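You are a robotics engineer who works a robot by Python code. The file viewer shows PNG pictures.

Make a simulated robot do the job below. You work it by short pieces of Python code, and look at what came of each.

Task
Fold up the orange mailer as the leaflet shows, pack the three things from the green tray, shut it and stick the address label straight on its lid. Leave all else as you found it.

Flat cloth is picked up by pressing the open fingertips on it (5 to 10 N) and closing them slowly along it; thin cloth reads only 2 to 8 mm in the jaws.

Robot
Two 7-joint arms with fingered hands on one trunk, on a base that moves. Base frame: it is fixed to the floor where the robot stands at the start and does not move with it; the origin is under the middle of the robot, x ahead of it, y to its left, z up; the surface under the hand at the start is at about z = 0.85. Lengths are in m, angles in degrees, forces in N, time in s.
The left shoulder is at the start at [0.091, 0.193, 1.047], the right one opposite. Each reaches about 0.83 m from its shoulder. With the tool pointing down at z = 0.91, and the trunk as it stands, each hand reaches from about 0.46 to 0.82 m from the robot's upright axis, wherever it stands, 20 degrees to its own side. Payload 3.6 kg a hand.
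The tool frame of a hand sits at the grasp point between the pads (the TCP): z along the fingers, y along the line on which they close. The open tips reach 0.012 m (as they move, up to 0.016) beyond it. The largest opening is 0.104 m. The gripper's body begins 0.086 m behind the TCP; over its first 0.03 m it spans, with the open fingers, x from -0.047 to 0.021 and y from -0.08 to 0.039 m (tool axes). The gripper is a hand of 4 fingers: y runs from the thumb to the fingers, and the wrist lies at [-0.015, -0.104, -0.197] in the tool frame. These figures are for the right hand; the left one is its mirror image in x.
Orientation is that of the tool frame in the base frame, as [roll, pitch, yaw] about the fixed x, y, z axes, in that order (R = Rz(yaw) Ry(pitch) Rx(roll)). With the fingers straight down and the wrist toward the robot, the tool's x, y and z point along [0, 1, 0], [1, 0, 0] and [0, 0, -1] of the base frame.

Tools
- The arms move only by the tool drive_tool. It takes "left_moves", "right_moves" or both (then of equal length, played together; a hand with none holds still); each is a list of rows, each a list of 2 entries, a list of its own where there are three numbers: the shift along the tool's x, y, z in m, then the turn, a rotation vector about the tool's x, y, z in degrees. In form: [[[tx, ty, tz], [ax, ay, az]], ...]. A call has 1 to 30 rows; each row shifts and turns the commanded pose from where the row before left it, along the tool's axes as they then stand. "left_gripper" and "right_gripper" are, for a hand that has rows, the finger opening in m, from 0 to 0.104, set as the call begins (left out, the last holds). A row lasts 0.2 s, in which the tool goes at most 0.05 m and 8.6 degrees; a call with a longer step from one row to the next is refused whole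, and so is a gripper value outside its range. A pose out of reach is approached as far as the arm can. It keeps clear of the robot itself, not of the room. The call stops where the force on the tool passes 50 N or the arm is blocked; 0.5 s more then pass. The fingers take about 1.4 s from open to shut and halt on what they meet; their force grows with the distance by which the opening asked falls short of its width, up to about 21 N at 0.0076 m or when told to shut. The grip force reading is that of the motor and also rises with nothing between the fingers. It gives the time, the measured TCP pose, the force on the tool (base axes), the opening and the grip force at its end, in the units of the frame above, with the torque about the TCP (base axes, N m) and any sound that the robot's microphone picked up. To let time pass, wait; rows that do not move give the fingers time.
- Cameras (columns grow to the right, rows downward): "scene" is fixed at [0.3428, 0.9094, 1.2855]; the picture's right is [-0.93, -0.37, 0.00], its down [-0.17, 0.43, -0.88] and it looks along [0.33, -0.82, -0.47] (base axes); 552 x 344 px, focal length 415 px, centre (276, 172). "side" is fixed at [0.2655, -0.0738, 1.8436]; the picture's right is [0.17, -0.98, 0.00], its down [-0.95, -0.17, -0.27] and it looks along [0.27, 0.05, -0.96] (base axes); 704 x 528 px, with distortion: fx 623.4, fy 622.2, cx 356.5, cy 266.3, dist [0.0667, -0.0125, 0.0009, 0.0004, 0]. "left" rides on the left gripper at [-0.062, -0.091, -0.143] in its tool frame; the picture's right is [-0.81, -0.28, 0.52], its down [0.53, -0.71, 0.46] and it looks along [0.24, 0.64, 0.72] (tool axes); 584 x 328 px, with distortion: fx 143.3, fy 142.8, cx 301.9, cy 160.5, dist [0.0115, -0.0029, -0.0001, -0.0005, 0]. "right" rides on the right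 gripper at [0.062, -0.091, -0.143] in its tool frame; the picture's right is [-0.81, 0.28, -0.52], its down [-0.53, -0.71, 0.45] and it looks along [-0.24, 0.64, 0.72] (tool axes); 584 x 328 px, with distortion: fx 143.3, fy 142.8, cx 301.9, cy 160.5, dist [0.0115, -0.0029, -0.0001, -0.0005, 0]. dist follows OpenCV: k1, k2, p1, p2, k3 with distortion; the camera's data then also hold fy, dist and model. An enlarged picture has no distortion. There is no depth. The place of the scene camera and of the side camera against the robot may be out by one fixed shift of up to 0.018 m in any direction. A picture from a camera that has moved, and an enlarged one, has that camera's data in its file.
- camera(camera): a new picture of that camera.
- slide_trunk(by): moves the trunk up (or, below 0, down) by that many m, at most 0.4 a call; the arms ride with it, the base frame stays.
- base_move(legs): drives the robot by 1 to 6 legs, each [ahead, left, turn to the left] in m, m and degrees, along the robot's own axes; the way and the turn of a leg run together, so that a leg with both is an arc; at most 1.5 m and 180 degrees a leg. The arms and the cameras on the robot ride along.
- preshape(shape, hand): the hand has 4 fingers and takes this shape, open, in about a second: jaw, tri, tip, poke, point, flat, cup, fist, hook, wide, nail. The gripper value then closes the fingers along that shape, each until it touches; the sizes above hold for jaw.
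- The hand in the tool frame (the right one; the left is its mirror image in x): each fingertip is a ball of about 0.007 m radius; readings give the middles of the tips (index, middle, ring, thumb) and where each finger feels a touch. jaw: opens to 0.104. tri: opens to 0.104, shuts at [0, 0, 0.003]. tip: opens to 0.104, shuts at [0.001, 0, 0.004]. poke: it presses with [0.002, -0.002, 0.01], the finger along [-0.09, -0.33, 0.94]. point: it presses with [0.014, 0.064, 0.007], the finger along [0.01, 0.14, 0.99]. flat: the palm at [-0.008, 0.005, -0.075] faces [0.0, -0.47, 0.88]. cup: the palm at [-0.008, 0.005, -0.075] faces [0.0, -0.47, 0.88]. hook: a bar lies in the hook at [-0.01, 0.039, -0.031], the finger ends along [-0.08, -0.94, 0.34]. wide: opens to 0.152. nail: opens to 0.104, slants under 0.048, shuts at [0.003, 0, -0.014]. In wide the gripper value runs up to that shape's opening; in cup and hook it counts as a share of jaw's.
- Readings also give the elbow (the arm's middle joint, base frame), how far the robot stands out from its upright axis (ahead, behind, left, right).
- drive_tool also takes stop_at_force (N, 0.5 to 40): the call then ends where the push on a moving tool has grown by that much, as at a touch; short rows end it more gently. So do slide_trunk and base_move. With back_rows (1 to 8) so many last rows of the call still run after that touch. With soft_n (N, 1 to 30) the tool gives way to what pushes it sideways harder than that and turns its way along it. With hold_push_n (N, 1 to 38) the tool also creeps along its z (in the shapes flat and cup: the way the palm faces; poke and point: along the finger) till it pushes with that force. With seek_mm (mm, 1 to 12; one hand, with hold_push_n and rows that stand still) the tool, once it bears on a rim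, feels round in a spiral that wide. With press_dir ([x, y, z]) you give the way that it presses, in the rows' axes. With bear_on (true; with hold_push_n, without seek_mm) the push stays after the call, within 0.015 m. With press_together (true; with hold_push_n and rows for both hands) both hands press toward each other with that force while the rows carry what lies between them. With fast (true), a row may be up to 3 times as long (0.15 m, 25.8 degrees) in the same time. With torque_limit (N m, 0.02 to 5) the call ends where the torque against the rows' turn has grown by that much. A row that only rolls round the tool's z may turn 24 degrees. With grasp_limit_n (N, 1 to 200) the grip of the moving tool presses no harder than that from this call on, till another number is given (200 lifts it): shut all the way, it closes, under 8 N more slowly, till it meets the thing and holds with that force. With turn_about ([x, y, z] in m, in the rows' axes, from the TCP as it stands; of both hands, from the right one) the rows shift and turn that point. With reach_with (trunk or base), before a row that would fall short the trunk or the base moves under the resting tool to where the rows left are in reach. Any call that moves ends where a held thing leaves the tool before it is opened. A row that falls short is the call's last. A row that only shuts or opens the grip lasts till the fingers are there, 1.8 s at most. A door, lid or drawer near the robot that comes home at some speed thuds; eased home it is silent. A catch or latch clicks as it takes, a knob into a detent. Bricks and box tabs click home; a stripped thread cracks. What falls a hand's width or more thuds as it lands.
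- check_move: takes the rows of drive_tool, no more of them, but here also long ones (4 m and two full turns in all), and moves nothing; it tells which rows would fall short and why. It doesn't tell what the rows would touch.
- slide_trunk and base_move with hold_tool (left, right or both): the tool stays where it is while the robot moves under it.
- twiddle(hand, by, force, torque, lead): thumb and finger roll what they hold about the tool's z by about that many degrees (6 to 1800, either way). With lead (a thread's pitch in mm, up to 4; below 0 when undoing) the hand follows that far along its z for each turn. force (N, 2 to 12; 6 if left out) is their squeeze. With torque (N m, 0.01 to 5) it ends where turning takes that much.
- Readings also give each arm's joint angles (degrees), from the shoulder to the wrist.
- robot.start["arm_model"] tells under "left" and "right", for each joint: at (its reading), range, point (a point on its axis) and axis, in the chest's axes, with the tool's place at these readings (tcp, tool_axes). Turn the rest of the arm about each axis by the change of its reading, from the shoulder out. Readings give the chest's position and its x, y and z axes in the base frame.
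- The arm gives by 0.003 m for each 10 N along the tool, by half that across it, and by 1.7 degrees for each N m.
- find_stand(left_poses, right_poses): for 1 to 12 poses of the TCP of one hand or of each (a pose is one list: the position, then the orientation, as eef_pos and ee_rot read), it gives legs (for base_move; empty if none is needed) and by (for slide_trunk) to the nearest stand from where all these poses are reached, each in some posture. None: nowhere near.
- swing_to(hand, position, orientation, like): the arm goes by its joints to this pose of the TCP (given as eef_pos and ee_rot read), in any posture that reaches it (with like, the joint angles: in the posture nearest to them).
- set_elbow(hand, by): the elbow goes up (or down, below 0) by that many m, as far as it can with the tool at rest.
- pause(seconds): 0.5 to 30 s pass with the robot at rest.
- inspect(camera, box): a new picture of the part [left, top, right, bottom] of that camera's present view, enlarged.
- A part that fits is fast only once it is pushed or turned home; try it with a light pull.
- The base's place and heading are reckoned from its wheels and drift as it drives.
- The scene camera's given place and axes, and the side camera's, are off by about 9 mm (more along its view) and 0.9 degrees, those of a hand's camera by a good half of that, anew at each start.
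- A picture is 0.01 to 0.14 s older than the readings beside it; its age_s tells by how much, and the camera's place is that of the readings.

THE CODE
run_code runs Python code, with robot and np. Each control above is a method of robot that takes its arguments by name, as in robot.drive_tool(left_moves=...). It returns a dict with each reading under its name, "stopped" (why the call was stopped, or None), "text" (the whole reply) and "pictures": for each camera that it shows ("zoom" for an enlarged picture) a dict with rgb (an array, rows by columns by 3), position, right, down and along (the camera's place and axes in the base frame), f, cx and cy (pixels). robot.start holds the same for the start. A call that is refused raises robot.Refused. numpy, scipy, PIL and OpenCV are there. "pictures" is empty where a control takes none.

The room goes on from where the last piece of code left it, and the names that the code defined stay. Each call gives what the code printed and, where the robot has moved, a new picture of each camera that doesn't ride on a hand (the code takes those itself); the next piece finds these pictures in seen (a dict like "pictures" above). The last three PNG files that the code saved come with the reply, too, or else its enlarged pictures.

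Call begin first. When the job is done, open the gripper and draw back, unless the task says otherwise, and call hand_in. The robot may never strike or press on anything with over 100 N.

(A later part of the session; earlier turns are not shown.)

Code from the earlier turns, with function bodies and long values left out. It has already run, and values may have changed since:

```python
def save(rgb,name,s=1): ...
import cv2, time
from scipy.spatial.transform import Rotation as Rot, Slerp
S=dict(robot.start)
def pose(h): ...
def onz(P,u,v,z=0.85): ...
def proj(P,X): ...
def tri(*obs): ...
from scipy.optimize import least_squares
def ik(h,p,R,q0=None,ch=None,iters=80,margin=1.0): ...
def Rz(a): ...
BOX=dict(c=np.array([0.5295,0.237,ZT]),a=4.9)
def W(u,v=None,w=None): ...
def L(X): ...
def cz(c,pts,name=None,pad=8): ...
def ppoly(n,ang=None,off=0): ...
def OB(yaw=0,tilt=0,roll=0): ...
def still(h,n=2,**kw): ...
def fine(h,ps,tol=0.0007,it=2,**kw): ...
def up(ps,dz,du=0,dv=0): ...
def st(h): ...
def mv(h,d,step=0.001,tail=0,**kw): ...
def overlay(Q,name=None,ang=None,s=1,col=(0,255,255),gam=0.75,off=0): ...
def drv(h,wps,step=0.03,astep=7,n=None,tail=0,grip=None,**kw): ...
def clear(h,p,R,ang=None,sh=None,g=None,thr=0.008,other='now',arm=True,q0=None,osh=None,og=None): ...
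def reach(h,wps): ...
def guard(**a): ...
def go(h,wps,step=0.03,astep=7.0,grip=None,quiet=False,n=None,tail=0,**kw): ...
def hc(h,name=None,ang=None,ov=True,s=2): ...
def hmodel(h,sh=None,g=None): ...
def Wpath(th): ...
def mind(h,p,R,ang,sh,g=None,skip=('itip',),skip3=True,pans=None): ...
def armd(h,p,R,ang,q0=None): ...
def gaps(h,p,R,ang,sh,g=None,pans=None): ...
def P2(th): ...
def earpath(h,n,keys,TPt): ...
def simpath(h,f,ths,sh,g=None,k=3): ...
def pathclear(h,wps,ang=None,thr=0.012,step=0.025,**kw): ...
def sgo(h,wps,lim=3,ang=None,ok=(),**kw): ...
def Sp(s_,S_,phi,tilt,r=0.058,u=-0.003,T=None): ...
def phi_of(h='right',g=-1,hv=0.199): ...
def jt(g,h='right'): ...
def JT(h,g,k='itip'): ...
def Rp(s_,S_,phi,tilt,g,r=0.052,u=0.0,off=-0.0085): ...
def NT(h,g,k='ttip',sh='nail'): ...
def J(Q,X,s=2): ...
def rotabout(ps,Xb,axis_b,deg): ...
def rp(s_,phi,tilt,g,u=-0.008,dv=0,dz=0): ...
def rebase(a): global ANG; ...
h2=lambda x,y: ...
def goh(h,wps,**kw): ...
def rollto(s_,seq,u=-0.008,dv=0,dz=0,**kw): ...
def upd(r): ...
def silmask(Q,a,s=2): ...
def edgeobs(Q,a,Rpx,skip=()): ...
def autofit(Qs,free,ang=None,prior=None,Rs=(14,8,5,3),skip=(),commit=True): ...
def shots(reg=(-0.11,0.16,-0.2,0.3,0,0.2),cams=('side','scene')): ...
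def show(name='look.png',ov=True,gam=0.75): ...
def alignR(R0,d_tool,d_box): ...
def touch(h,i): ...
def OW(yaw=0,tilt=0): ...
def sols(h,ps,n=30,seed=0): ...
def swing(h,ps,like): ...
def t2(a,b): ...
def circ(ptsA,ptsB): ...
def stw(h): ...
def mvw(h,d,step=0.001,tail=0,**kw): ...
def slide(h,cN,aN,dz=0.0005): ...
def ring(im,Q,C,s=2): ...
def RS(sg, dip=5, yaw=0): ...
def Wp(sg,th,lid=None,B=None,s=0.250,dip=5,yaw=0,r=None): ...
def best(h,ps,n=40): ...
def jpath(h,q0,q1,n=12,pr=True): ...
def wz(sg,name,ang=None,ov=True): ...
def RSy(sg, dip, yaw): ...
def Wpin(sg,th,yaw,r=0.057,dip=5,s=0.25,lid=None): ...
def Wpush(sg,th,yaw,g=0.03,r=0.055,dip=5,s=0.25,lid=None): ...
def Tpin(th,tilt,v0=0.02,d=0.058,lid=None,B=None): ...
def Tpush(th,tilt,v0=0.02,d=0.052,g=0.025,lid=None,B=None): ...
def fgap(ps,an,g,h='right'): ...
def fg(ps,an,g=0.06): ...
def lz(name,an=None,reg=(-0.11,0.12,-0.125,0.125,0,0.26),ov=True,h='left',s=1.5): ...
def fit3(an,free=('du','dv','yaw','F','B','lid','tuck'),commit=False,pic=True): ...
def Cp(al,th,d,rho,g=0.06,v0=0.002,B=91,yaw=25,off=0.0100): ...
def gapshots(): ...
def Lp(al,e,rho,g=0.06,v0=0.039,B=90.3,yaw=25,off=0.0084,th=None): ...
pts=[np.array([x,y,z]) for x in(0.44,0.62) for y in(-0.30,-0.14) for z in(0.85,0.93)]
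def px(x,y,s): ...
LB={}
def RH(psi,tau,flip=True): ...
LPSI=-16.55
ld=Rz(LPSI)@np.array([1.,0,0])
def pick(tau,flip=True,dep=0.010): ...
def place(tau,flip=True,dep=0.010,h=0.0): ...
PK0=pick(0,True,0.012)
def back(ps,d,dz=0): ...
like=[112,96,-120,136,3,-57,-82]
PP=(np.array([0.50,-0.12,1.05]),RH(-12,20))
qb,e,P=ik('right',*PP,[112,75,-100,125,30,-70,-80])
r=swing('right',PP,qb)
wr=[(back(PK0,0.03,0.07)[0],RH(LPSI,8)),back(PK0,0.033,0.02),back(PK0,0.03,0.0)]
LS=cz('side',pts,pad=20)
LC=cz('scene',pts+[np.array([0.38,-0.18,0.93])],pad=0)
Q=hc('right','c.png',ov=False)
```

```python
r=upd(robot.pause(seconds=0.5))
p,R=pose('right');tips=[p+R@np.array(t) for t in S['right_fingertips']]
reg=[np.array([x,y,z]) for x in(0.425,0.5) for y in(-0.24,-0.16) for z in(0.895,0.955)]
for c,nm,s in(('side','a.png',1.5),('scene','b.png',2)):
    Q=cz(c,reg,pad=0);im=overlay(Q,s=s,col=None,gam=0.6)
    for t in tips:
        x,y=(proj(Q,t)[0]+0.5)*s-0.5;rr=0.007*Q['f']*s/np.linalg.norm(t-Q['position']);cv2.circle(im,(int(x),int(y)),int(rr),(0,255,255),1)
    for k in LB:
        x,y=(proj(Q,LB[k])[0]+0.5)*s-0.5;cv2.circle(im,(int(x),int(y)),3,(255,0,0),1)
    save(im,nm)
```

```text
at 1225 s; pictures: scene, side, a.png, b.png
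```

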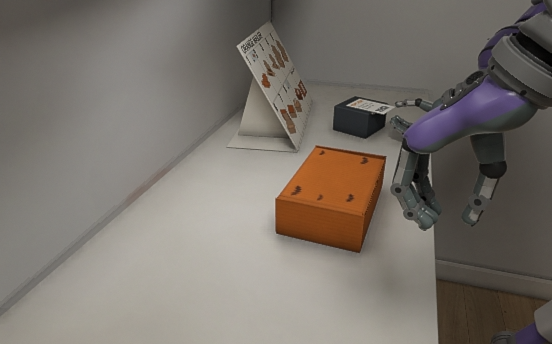

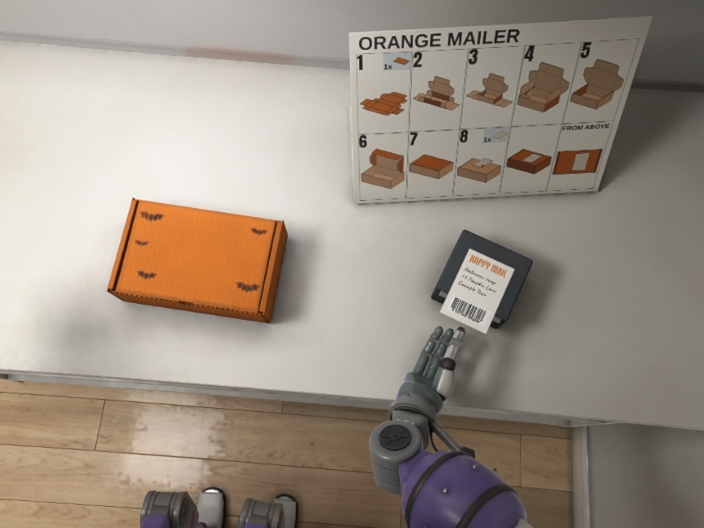

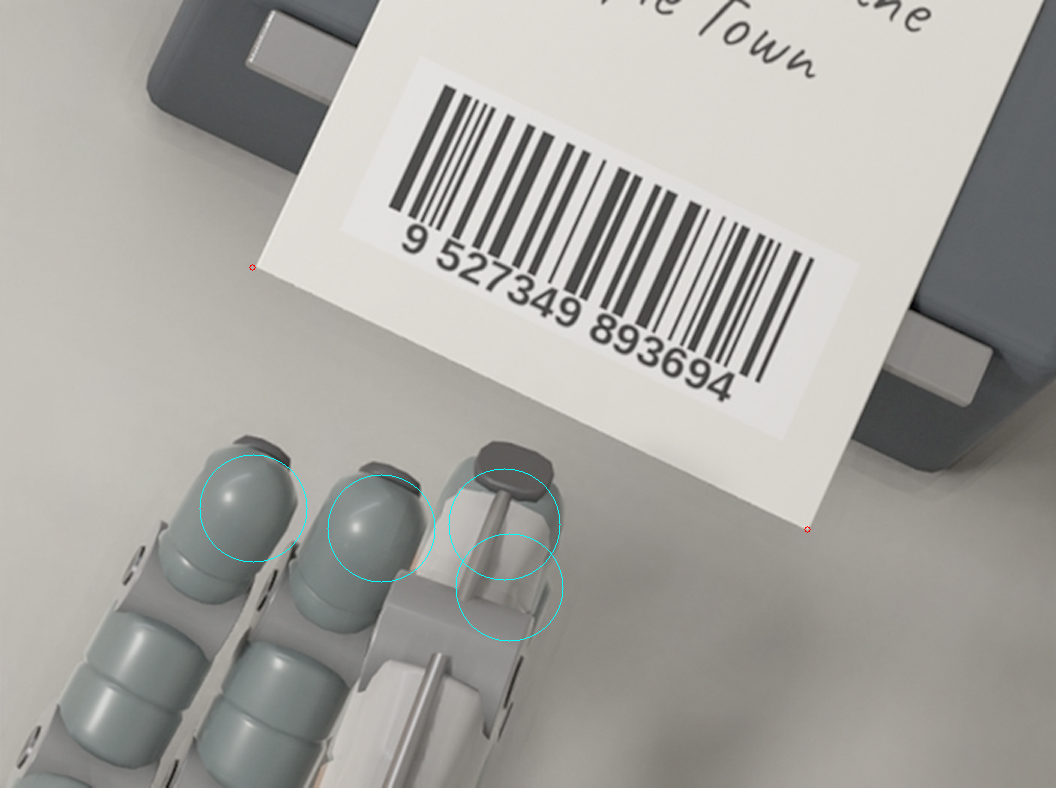

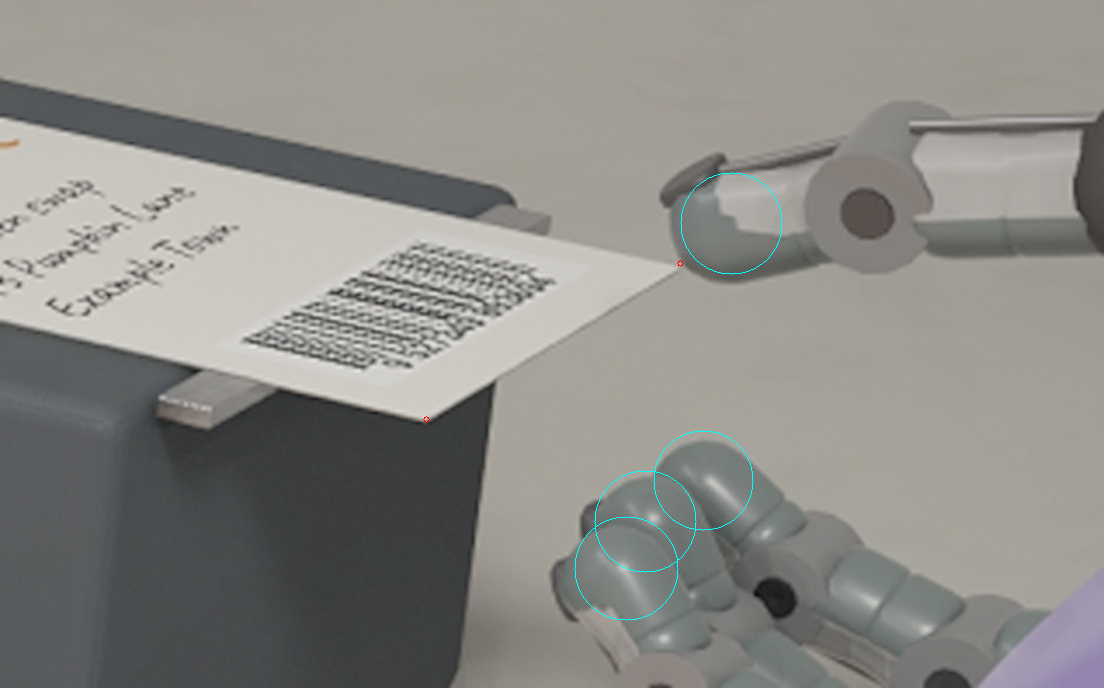

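```python
PK0=pick(0,True,0.011);PK0=(PK0[0]+np.array([0,0,0.0008]),PK0[1])
drv('right',[back(PK0,0.008)],step=0.004,tail=1,stop_at_force=3)
drv('right',[PK0],step=0.002,tail=1,stop_at_force=3);fine('right',PK0,it=1);stw('right')
still('right',3,right_gripper=0.008)
still('right',5,right_gripper=0.0,grasp_limit_n=12);stw('right');print(S.get('right_mean force'),S['right_fingertips'])
LS=cz('side',pts,pad=10);LC=cz('scene',pts+[np.array([0.40,-0.18,0.93])],pad=0)
save(LS['rgb'],'a.png');save(LC['rgb'],'b.png',2)
```

```text
right t1227 tcp [ -43.6 -424.4   75.5] idx [-41.9, -431.8, 57.0] mid [-36.7, -415.0, 56.5] th [-41.1, -425.1, 94.3] F [ 0.4 -0.5 -1.1] w 0.0242 touch None elb [0.1335, -0.3038, 1.211]  
right t1228 tcp [ -39.5 -425.4   75.8] idx [-37.8, -432.8, 57.3] mid [-32.6, -416.0, 56.8] th [-37.0, -426.1, 94.6] F [0.  0.5 0.1] w 0.0242 touch None elb [0.1358, -0.3049, 1.2137]  
right tcp [ 0.4701 -0.2061  0.9254] tips [[0.472, -0.2135, 0.9069], [0.4768, -0.1965, 0.9064], [0.4766, -0.1802, 0.9056], [0.4727, -0.2067, 0.9442]] F [-0.6, 0.6, 1.1] w 0.0242 g 0.0 None
right tcp [ 0.4698 -0.2059  0.9257] tips [[0.4712, -0.2136, 0.9204], [0.4771, -0.1967, 0.9227], [0.478, -0.179, 0.9249], [0.4716, -0.2072, 0.9329]] F [0.1, -0.2, 0.6] w 0.0 g 12.2 [[0.0062, -0.0001, 0.0032], [-0.0096, -0.0015, 0.0033], [-0.0268, -0.003, 0.0002], [-0.0001, -0.0015, 0.0034]]
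[0.01, 0.12, 0.57] [[0.007, 0.0053, 0.0035], [-0.0109, 0.003, 0.0044], [-0.0281, 0.0008, 0.0003], [0.0007, -0.0072, 0.0021]]
at 1232 s; pictures: scene, side, a.png, b.png
```

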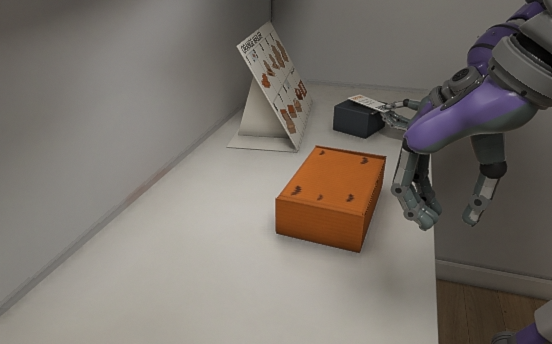

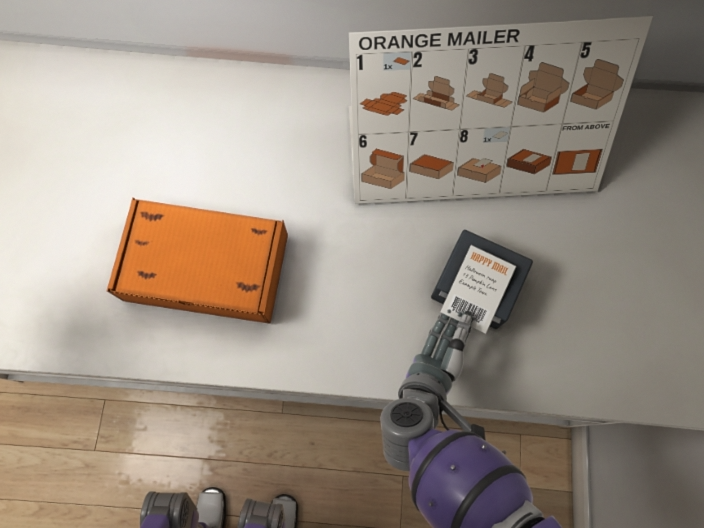

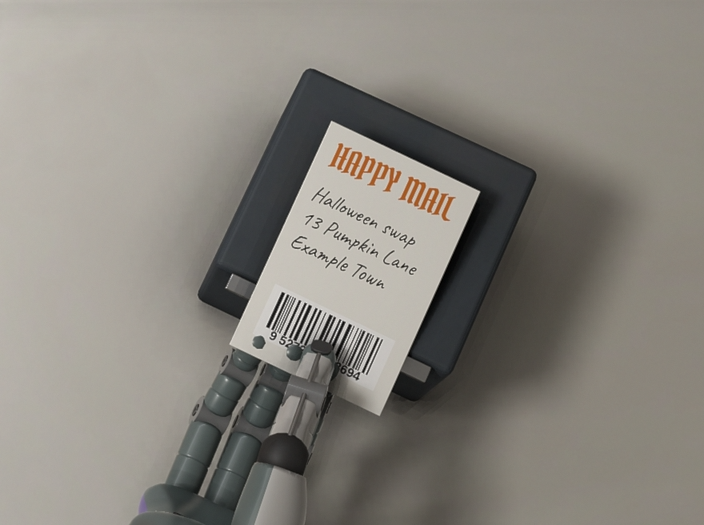

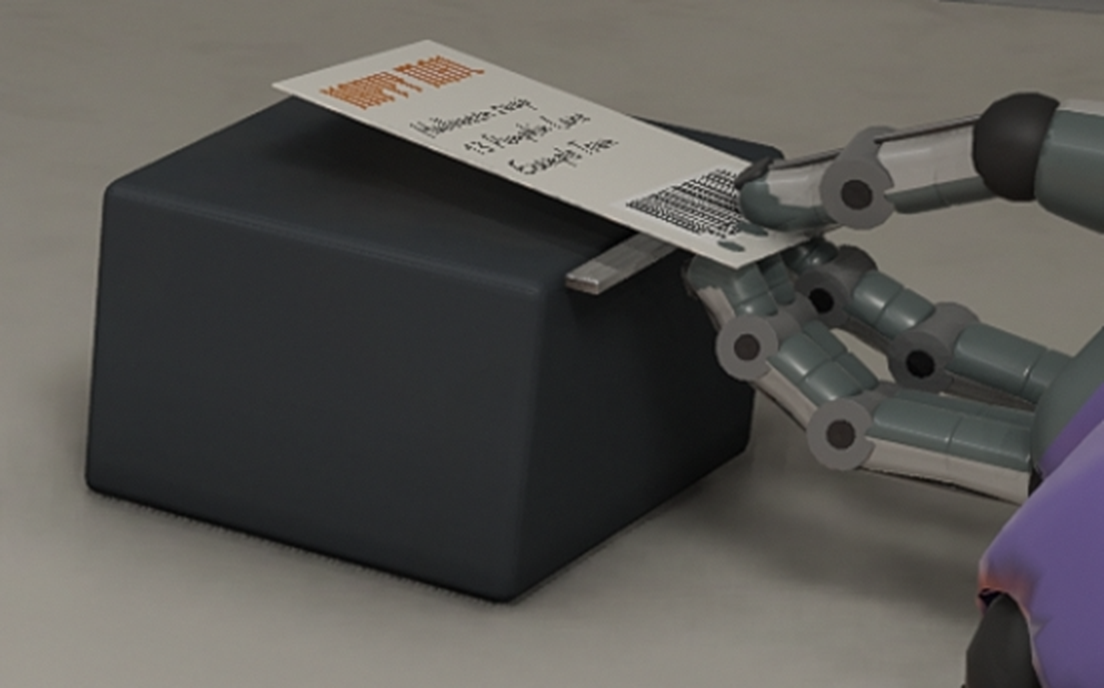

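```python
r=mvw('right',[-0.005,0,0.02],step=0.004,stop_at_force=4)
r=mvw('right',[0,0,0.04],step=0.01)
PL_=place(16,True,0.011)
Rm_=RH(BOX['a'],18)
wr=[(np.array([0.475,-0.05,1.01]),RH(-8,10)),(PL_[0]+np.array([0,0,0.06]),Rm_)]
pathclear('right',wr);reach('right',wr)
go('right',wr,step=0.02,astep=3);stw('right');print(S['right_joint angles'])
reg=(-0.09,0.09,-0.09,0.05,0.07,0.18)
Qs=shots(reg)
save(Qs[0]['rgb'],'a.png',1.5);save(Qs[1]['rgb'],'b.png',2)
```

```text
right tcp [ 0.4666 -0.2057  0.9455] tips [[0.468, -0.2134, 0.9402], [0.4739, -0.1965, 0.9425], [0.4748, -0.1788, 0.9447], [0.4679, -0.2074, 0.9514]] F [0.1, 0.1, 0.7] w 0.0 g 12.8 [[0.0067, -0.0003, 0.0033], [-0.0098, -0.0021, 0.0026], [-0.027, -0.0044, 0.0001], [-0.0003, -0.0012, 0.0023]]
   None
right tcp [ 0.4661 -0.205   0.9854] tips [[0.469, -0.211, 0.9803], [0.4734, -0.1958, 0.9825], [0.474, -0.179, 0.9842], [0.4687, -0.2058, 0.9912]] F [0.0, -0.3, 0.1] w 0.0 g 12.2 [[0.0066, 0.0018, 0.0025], [-0.0102, -0.0023, 0.0029], [-0.0277, -0.005, -0.001], [-0.0007, -0.0011, 0.0031]]
   None
path right {}
right every row is in reach
right t1240 tcp [-44.9 -24.5 164.4] idx [-42.1, -30.7, 157.9] mid [-41.7, -13.6, 160.1] th [-40.6, -24.4, 169.1] F [-0.1  0.3 -0.1] w 0.0 touch [[0.0055, 0.0004, 0.0034], [-0.0104, -0.0022, 0.0019], [-0.026, -0.0059, -0.0005], [-0.0016, -0.0014, 0.0032]] elb [0.3643, -0.0703, 1.2065]  
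right tcp [0.4552 0.1967 1.0144] tips [[0.4581, 0.1905, 1.0079], [0.4583, 0.2076, 1.0101], [0.4557, 0.2238, 1.0131], [0.4596, 0.1968, 1.0191]] F [-0.1, 0.3, -0.1] w 0.0 g 11.8 [[0.0055, 0.0004, 0.0034], [-0.0104, -0.0022, 0.0019], [-0.026, -0.0059, -0.0005], [-0.0016, -0.0014, 0.0032]]
[103.7, 22.1, -98.0, 126.3, 45.7, -96.5, -72.4]
at 1240 s; pictures: scene, side, a.png, b.png
```

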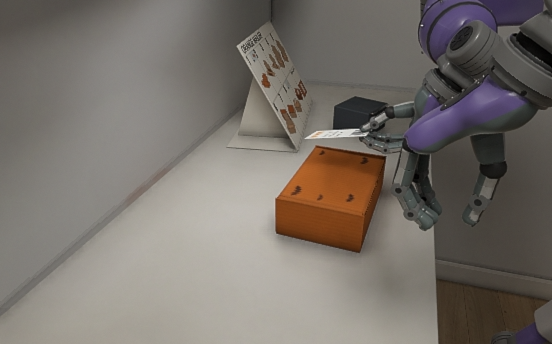

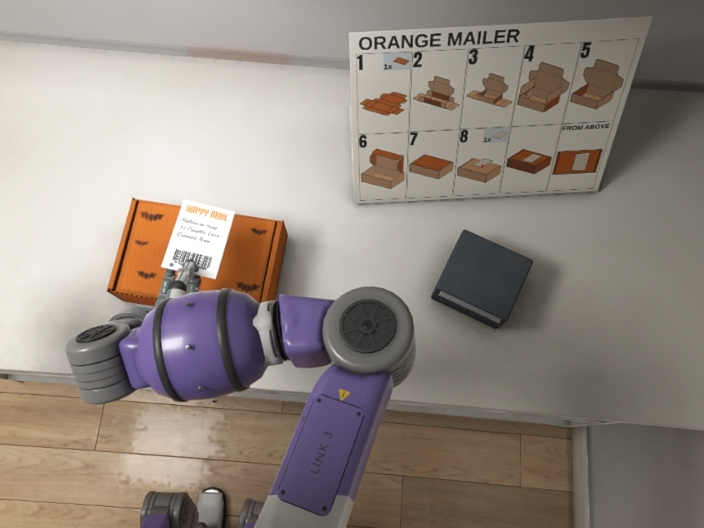

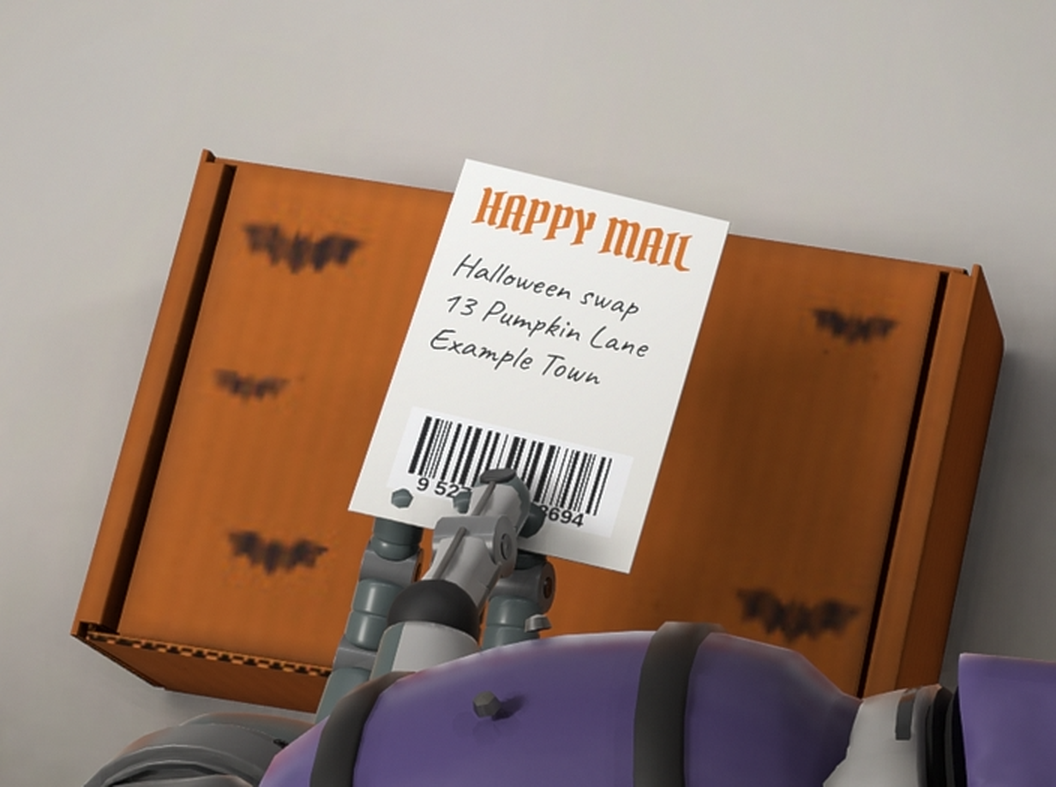

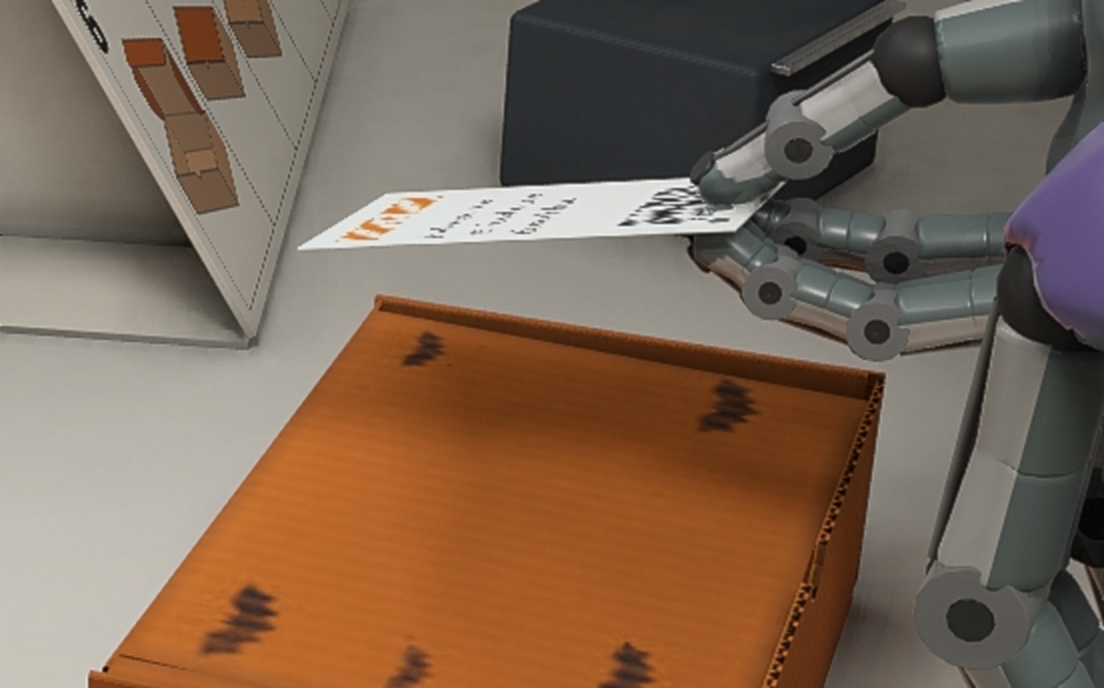

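```python
LW_,LL_=0.0755,0.1137
LQ=np.array([[LL_/2,LW_/2,0],[LL_/2,-LW_/2,0],[-LL_/2,-LW_/2,0],[-LL_/2,LW_/2,0]])
def labfit(obsl,x0):
    def pts_(x): return x[:3]+LQ@Rot.from_euler('xyz',x[3:],degrees=True).as_matrix().T
    def f(x):
        X=W(pts_(x));o=[]
        for Q,s,uv in obsl:
            ppm=Q['f']/np.linalg.norm(X[0]-Q['position'])/1000
            for i,t in enumerate(uv):
                if t is not None:o.append((proj(Q,X[i])[0]-np.array(px(*t,s)))/ppm)
        return np.concatenate(o)
    s=least_squares(f,x0,x_scale=[.001,.001,.001,1,1,1]);x=s.x
    print('label c',np.round(x[:3]*1000,1),'roll,pitch,yaw',np.round(x[3:],2),'res',np.round(s.fun,1));print(np.round(pts_(x)*1000,1))
    return x
xl=labfit([(Qs[0],1.5,[(466,159),(729,222),(629,573),(349,510)]),(Qs[1],2,[(298,249),(386,193),None,(737,231)])],np.array([0,-0.02,0.15,0,15,0.]))
for nm,s1,s2 in(('bat BL',(302,247),(238,620)),('bat BR',(853,324),(423,349)),('bat FR',(797,612),(728,405)),('lid BL',(236,166),(121,655)),('wall BR top',(978,266),(378,296))):
    X,e=tri((Qs[0],*px(*s1,1.5)),(Qs[1],*px(*s2,2)));print(nm,np.round(L(X)*1000,1),np.round(np.array(e)*1000,1))
print(np.round(ppoly('lid',None,-0.0014)*1000,1))
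a=autofit(Qs,['du','dv','yaw'],commit=False)
```

```text
label c [  4.1 -22.1 154.8] roll,pitch,yaw [ 9.89 11.29  0.13] res [-0.  -0.2  0.1 -0.5 -0.  -0.2 -0.1  0.   0.4 -0.   0.4  0.3 -0.   0.1]
[[ 61.   15.2 150. ]
 [ 58.7 -59.2 137.3]
 [-52.8 -59.4 159.5]
 [-50.5  15.  172.2]]
bat BL [51.7 84.  77.3] [0.8 0.8]
bat BR [ 52.8 -87.3  77.6] [0.3 0.3]
bat FR [-38.  -88.3  75.2] [0.3 0.3]
lid BL [ 73.8 110.4  77.3] [0.1 0.1]
wall BR top [  77.1 -121.1   76.8] [0.1 0.1]
[[  75.  -109.8   77.4]
 [ -74.2 -109.8   73.7]
 [ -74.2  109.8   73.7]
 [  75.   109.8   77.4]]
fit {'du': -0.0001, 'dv': 0.0003, 'yaw': -0.0} n 139 med 0.26
at 1240 s; pictures: none, as the robot has not moved
```

```python
def setlab(x):
    global TLB
    p,R=pose('right');Rl=Rz(BOX['a'])@Rot.from_euler('xyz',x[3:],degrees=True).as_matrix();TLB=(R.T@(W(x[:3])-p),R.T@Rl)
setlab(xl)
def labpose(pitch,h,uf=0.0568,vf=-0.0203,roll=0,yaw=0):
    Rl=Rot.from_euler('xyz',[roll,pitch,yaw],degrees=True).as_matrix();c=np.array([uf,vf,0.0772+h])-Rl[:,0]*LL_/2
    R=Rz(BOX['a'])@Rl@TLB[1].T;return (W(c)-R@TLB[0],R)
for pit in(10,12,14,16):
    ps=labpose(pit,0.0005);q,e,P=ik('right',*ps)
    print(pit,np.round(L(ps[0])*1000,1),np.round(q),clear('right',*ps,g=0.001,thr=0.015),'|',clear('right',*ps,g=0.012,thr=0.015))
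LP=(W(0.040,-0.0203,0.105),OB(-80))
print(np.round(ik('left',*LP)[0]),clear('left',*LP,g=0.02,other=labpose(14,0),og=0.001))
```

```text
10 [-48.4 -22.6  96.5] [  99.   15. -108.  118.   38.  -98.  -73.] F:m2 -8, lid:m2 -6, tuck:m2 -4 | F:r2 -8, lid:m2 -8, tuck:m2 -8
12 [-47.7 -22.6 100.1] [  99.   16. -106.  118.   41.  -97.  -75.] F:m2 -5, lid:m2 -1, tuck:m2 0 | F:r2 -8, lid:m2 -7, tuck:m2 -5
14 [-46.8 -22.6 103.8] [ 100.   16. -105.  118.   44.  -97.  -76.] F:m2 0, lid:m2 3, tuck:m2 4 | F:m2 -5, lid:m2 -2, tuck:m2 -1
16 [-45.8 -22.6 107.4] [ 101.   17. -104.  118.   47.  -96.  -78.] F:m2 5, lid:m2 8, tuck:m2 9 | F:m2 -0, lid:m2 2, tuck:m2 4
[ 79.  16. -53.  75.  76. -76. -40.]
at 1240 s; pictures: none, as the robot has not moved
```

```python
T1=labpose(17,0.008)
sgo('right',[labpose(17,0.03),T1],step=0.008,astep=2);fine('right',T1);st('right')
reg=(-0.09,0.09,-0.09,0.05,0.07,0.13)
Qs=shots(reg)
p,R=pose('right');Xp=(p+R@TLB[0])+LQ@(R@TLB[1]).T
print(np.round(L(Xp)*1000,1))
for Q,nm,s in((Qs[0],'a.png',1.5),(Qs[1],'b.png',2)):
    im=overlay(Q,s=s,col=None,gam=1.0);uv=(proj(Q,Xp)+0.5)*s-0.5;print(np.round(uv))
    for x,y in uv: cv2.circle(im,(int(round(x)),int(round(y))),6,(255,0,0),1)
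    save(im,nm)
```

```text
path right {}
right t1242 tcp [-44.9 -21.  116.5] idx [-42.4, -28.1, 110.9] mid [-42.7, -10.8, 110.2] th [-40.1, -20.0, 120.6] F [-0.6 -0.5  0.5] w 0.0 touch [[0.0062, 0.0013, 0.0028], [-0.0098, -0.002, 0.0033], [-0.0265, -0.0043, -0.0004], [-0.0002, -0.0011, 0.0032]] elb [0.37, -0.0455, 1.192]  
right t1243 tcp [-47.2 -22.8 117.5] idx [-44.7, -29.9, 111.8] mid [-45.0, -12.7, 111.2] th [-42.4, -21.9, 121.6] F [ 0.6 -0.4 -0.3] w 0.0 touch [[0.0057, 0.0007, 0.0035], [-0.0102, -0.0019, 0.0035], [-0.0267, -0.0051, 0.0002], [-0.0009, -0.0009, 0.0027]] elb [0.3704, -0.0468, 1.1885]  
[[ 54.6  17.7  85.7]
 [ 54.9 -57.8  85.4]
 [-53.7 -58.4 119.2]
 [-54.   17.1 119.5]]
[[471. 204.]
 [741. 243.]
 [632. 594.]
 [344. 550.]]
[[259. 412.]
 [361. 267.]
 [866. 203.]
 [799. 353.]]
at 1243 s; pictures: scene, side, a.png, b.png
```

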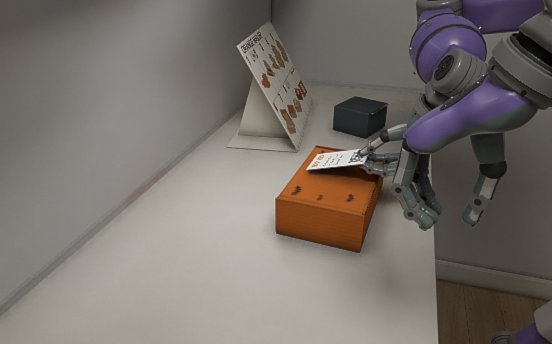

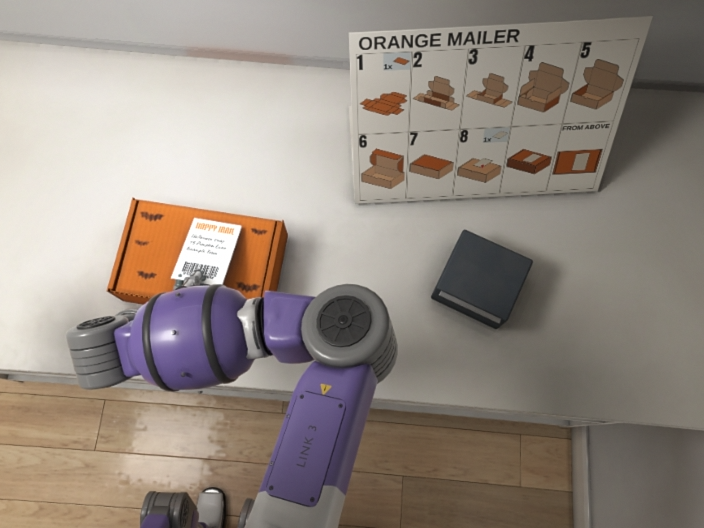

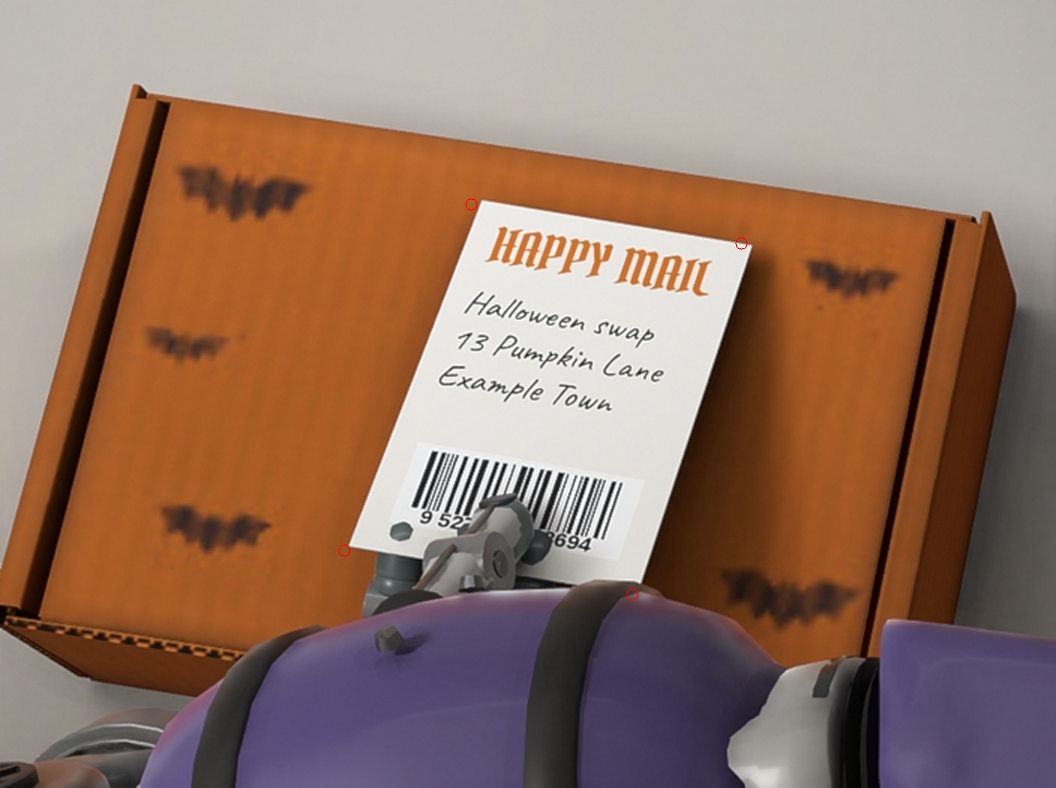

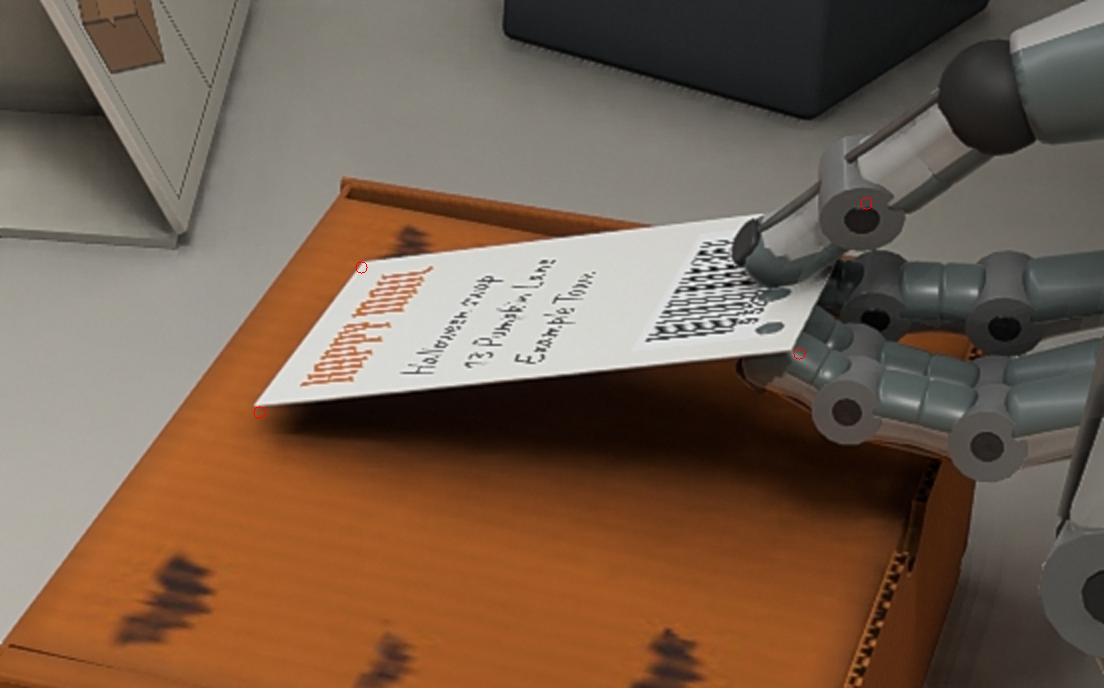

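```python
xl=labfit([(Qs[0],1.5,[(481,200),(752,245),None,(351,547)]),(Qs[1],2,[(254,406),(358,262),None,(794,351)])],np.array([0,-0.02,0.1,0,17,0.]))
setlab(xl)
b1,b2=[L(onz(Qs[0],*px(*t,1.5),0.85+0.0774)) for t in((170,102),(944,219))];print('lid back edge',b1*1000,b2*1000,np.degrees(np.arctan2(-(b1-b2)[0],(b1-b2)[1])))
T1=labpose(17,0.003)
go('right',[T1],step=0.002,astep=1,tail=1);fine('right',T1);st('right')
Qs=shots(reg)
def labshow(Qs):
    p,R=pose('right');Xp=(p+R@TLB[0])+LQ@(R@TLB[1]).T
    print(np.round(L(Xp)*1000,1))
    for Q,nm,s in((Qs[0],'a.png',1.5),(Qs[1],'b.png',2)):
        im=overlay(Q,s=s,col=None,gam=1.0);uv=(proj(Q,Xp)+0.5)*s-0.5;print(np.round(uv).tolist())
        for x,y in uv: cv2.circle(im,(int(round(x)),int(round(y))),7,(255,0,0),1)
        save(im,nm)
labshow(Qs)
```

```text
label c [  1.4 -22.4 102. ] roll,pitch,yaw [ 0.51 16.94 -0.28] res [ 0.1 -0.  -0.2 -0.6  0.1 -0.   0.3 -0.1  0.7  0.3 -0.2  0. ]
[[ 56.1  15.1  85.8]
 [ 55.5 -60.4  85.1]
 [-53.2 -59.8 118.2]
 [-52.6  15.7 118.9]]
lid back edge [ 73.8092 110.2223  77.4   ] [  73.2127 -109.6882   77.4   ] -0.15540136492404436
right t1244 tcp [-46.  -22.7 112. ] idx [-43.5, -29.8, 106.4] mid [-43.8, -12.5, 105.7] th [-41.2, -21.7, 116.1] F [-0.6 -0.1  0.2] w 0.0 touch [[0.0049, 0.0007, 0.0028], [-0.0105, -0.0021, 0.0031], [-0.0268, -0.0057, -0.0001], [-0.0011, -0.0008, 0.0028]] elb [0.3695, -0.0463, 1.1872]  
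right t1245 tcp [-48.  -20.9 112.6] idx [-45.4, -28.0, 107.0] mid [-45.8, -10.8, 106.3] th [-43.3, -19.8, 117.9] F [-0.6  0.7 -0.6] w 0.0 touch [[0.0061, -0.0001, 0.0027], [-0.0098, -0.0034, 0.0031], [-0.0269, -0.0042, 0.0], [-0.0013, -0.001, 0.0027]] elb [0.3693, -0.0445, 1.1863]  
[[ 55.1  17.7  80.9]
 [ 55.3 -57.8  80.9]
 [-53.6 -58.  113.6]
 [-53.8  17.5 113.6]]
[[476.0, 208.0], [744.0, 248.0], [635.0, 599.0], [349.0, 555.0]]
[[255.0, 432.0], [358.0, 285.0], [862.0, 228.0], [794.0, 380.0]]
at 1245 s; pictures: scene, side, a.png, b.png
```

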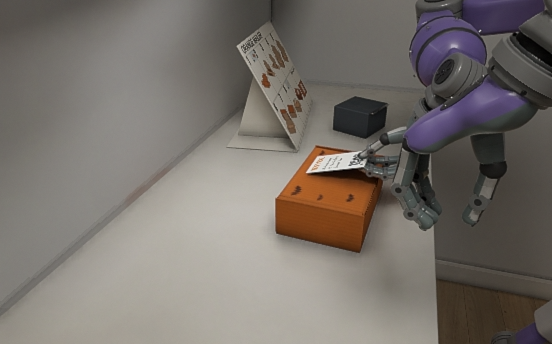

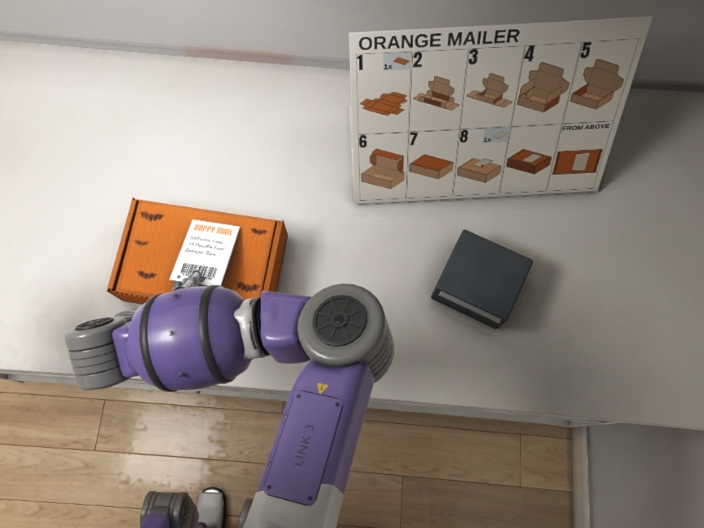

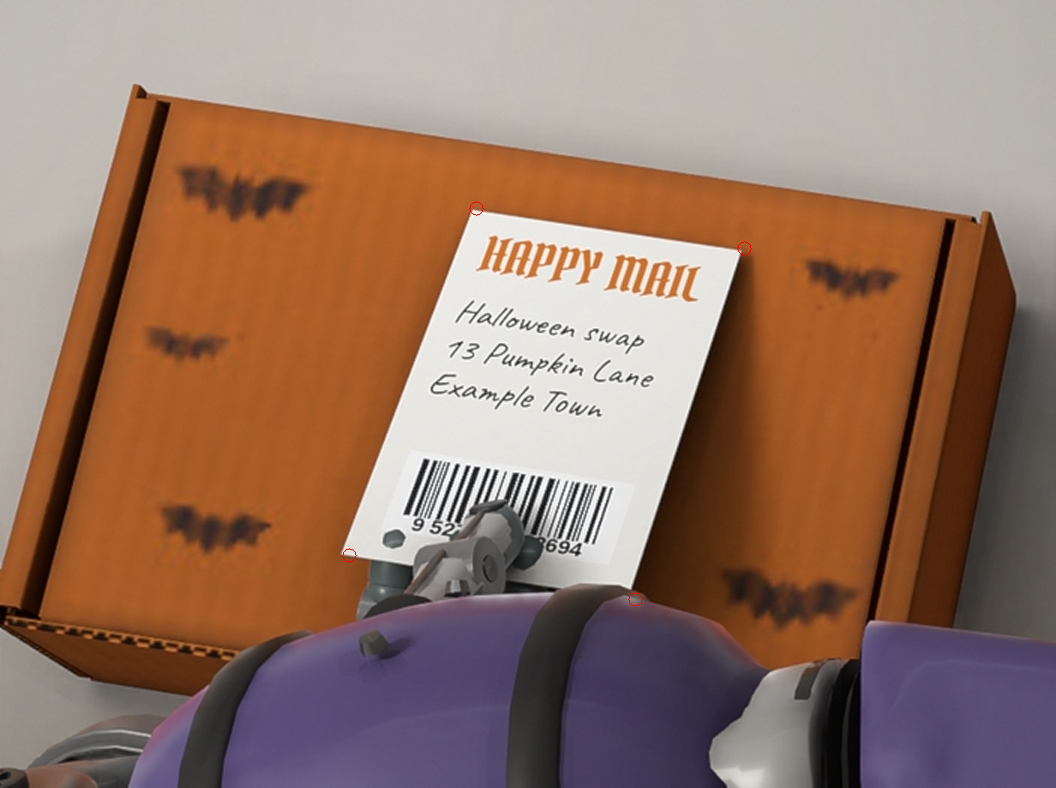

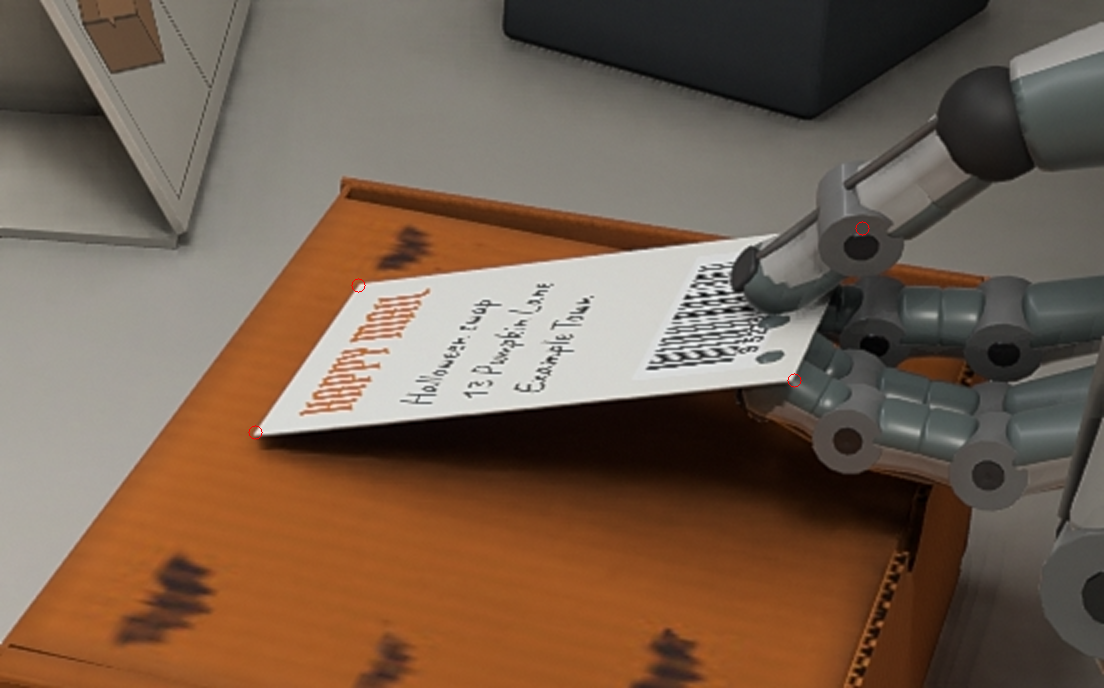

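```python
r=mv('right',[0.0015,-0.0005,-0.0045],step=0.001,tail=2);print(S.get('right_mean force'))
LP=(W(0.043,-0.020,0.105),OB(-82))
wl=[(W(-0.05,0.2,0.2),OB(-45)),up(LP,0.05,dv=0.03),LP]
sgo('left',wl,lim=5);fine('left',LP);st('left');print(S['left_joint angles'])
Qs=shots(reg);labshow(Qs)
```

```text
right t1247 tcp [-45.9 -19.7 108.1] idx [-43.3, -26.8, 102.5] mid [-43.7, -9.5, 101.8] th [-41.2, -18.6, 113.4] F [-0.6 -0.3  0.5] w 0.0 touch [[0.0055, -0.0004, 0.0033], [-0.0091, -0.0029, 0.0032], [-0.0266, -0.0058, -0.0004], [-0.0004, -0.0007, 0.0027]] elb [0.3687, -0.0453, 1.1846]  
[-0.18, -0.05, -0.16]
path left {}
left t1251 tcp [ 43.8 -17.7 102.7] idx [40.0, -35.4, 98.9] mid [56.9, -32.4, 98.9] th [41.4, -0.5, 99.5] F [-1.   1.2  0.7] w 0.0187 touch None elb [0.3037, 0.4656, 1.0968]  
left t1252 tcp [ 43.4 -19.4 106.5] idx [39.6, -37.1, 102.6] mid [56.5, -34.0, 102.6] th [41.0, -2.2, 103.4] F [-0.1 -0.1  0.2] w 0.0187 touch None elb [0.3061, 0.4624, 1.1029]  
[79.7, 15.3, -52.8, 71.9, 77.2, -76.7, -43.2]
[[ 57.5  18.6  76.7]
 [ 57.2 -56.9  76.7]
 [-51.7 -56.6 109.2]
 [-51.5  18.9 109.2]]
[[478.0, 205.0], [746.0, 246.0], [635.0, 595.0], [351.0, 550.0]]
[[243.0, 450.0], [348.0, 302.0], [850.0, 248.0], [779.0, 401.0]]
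at 1252 s; pictures: scene, side, a.png, b.png
```

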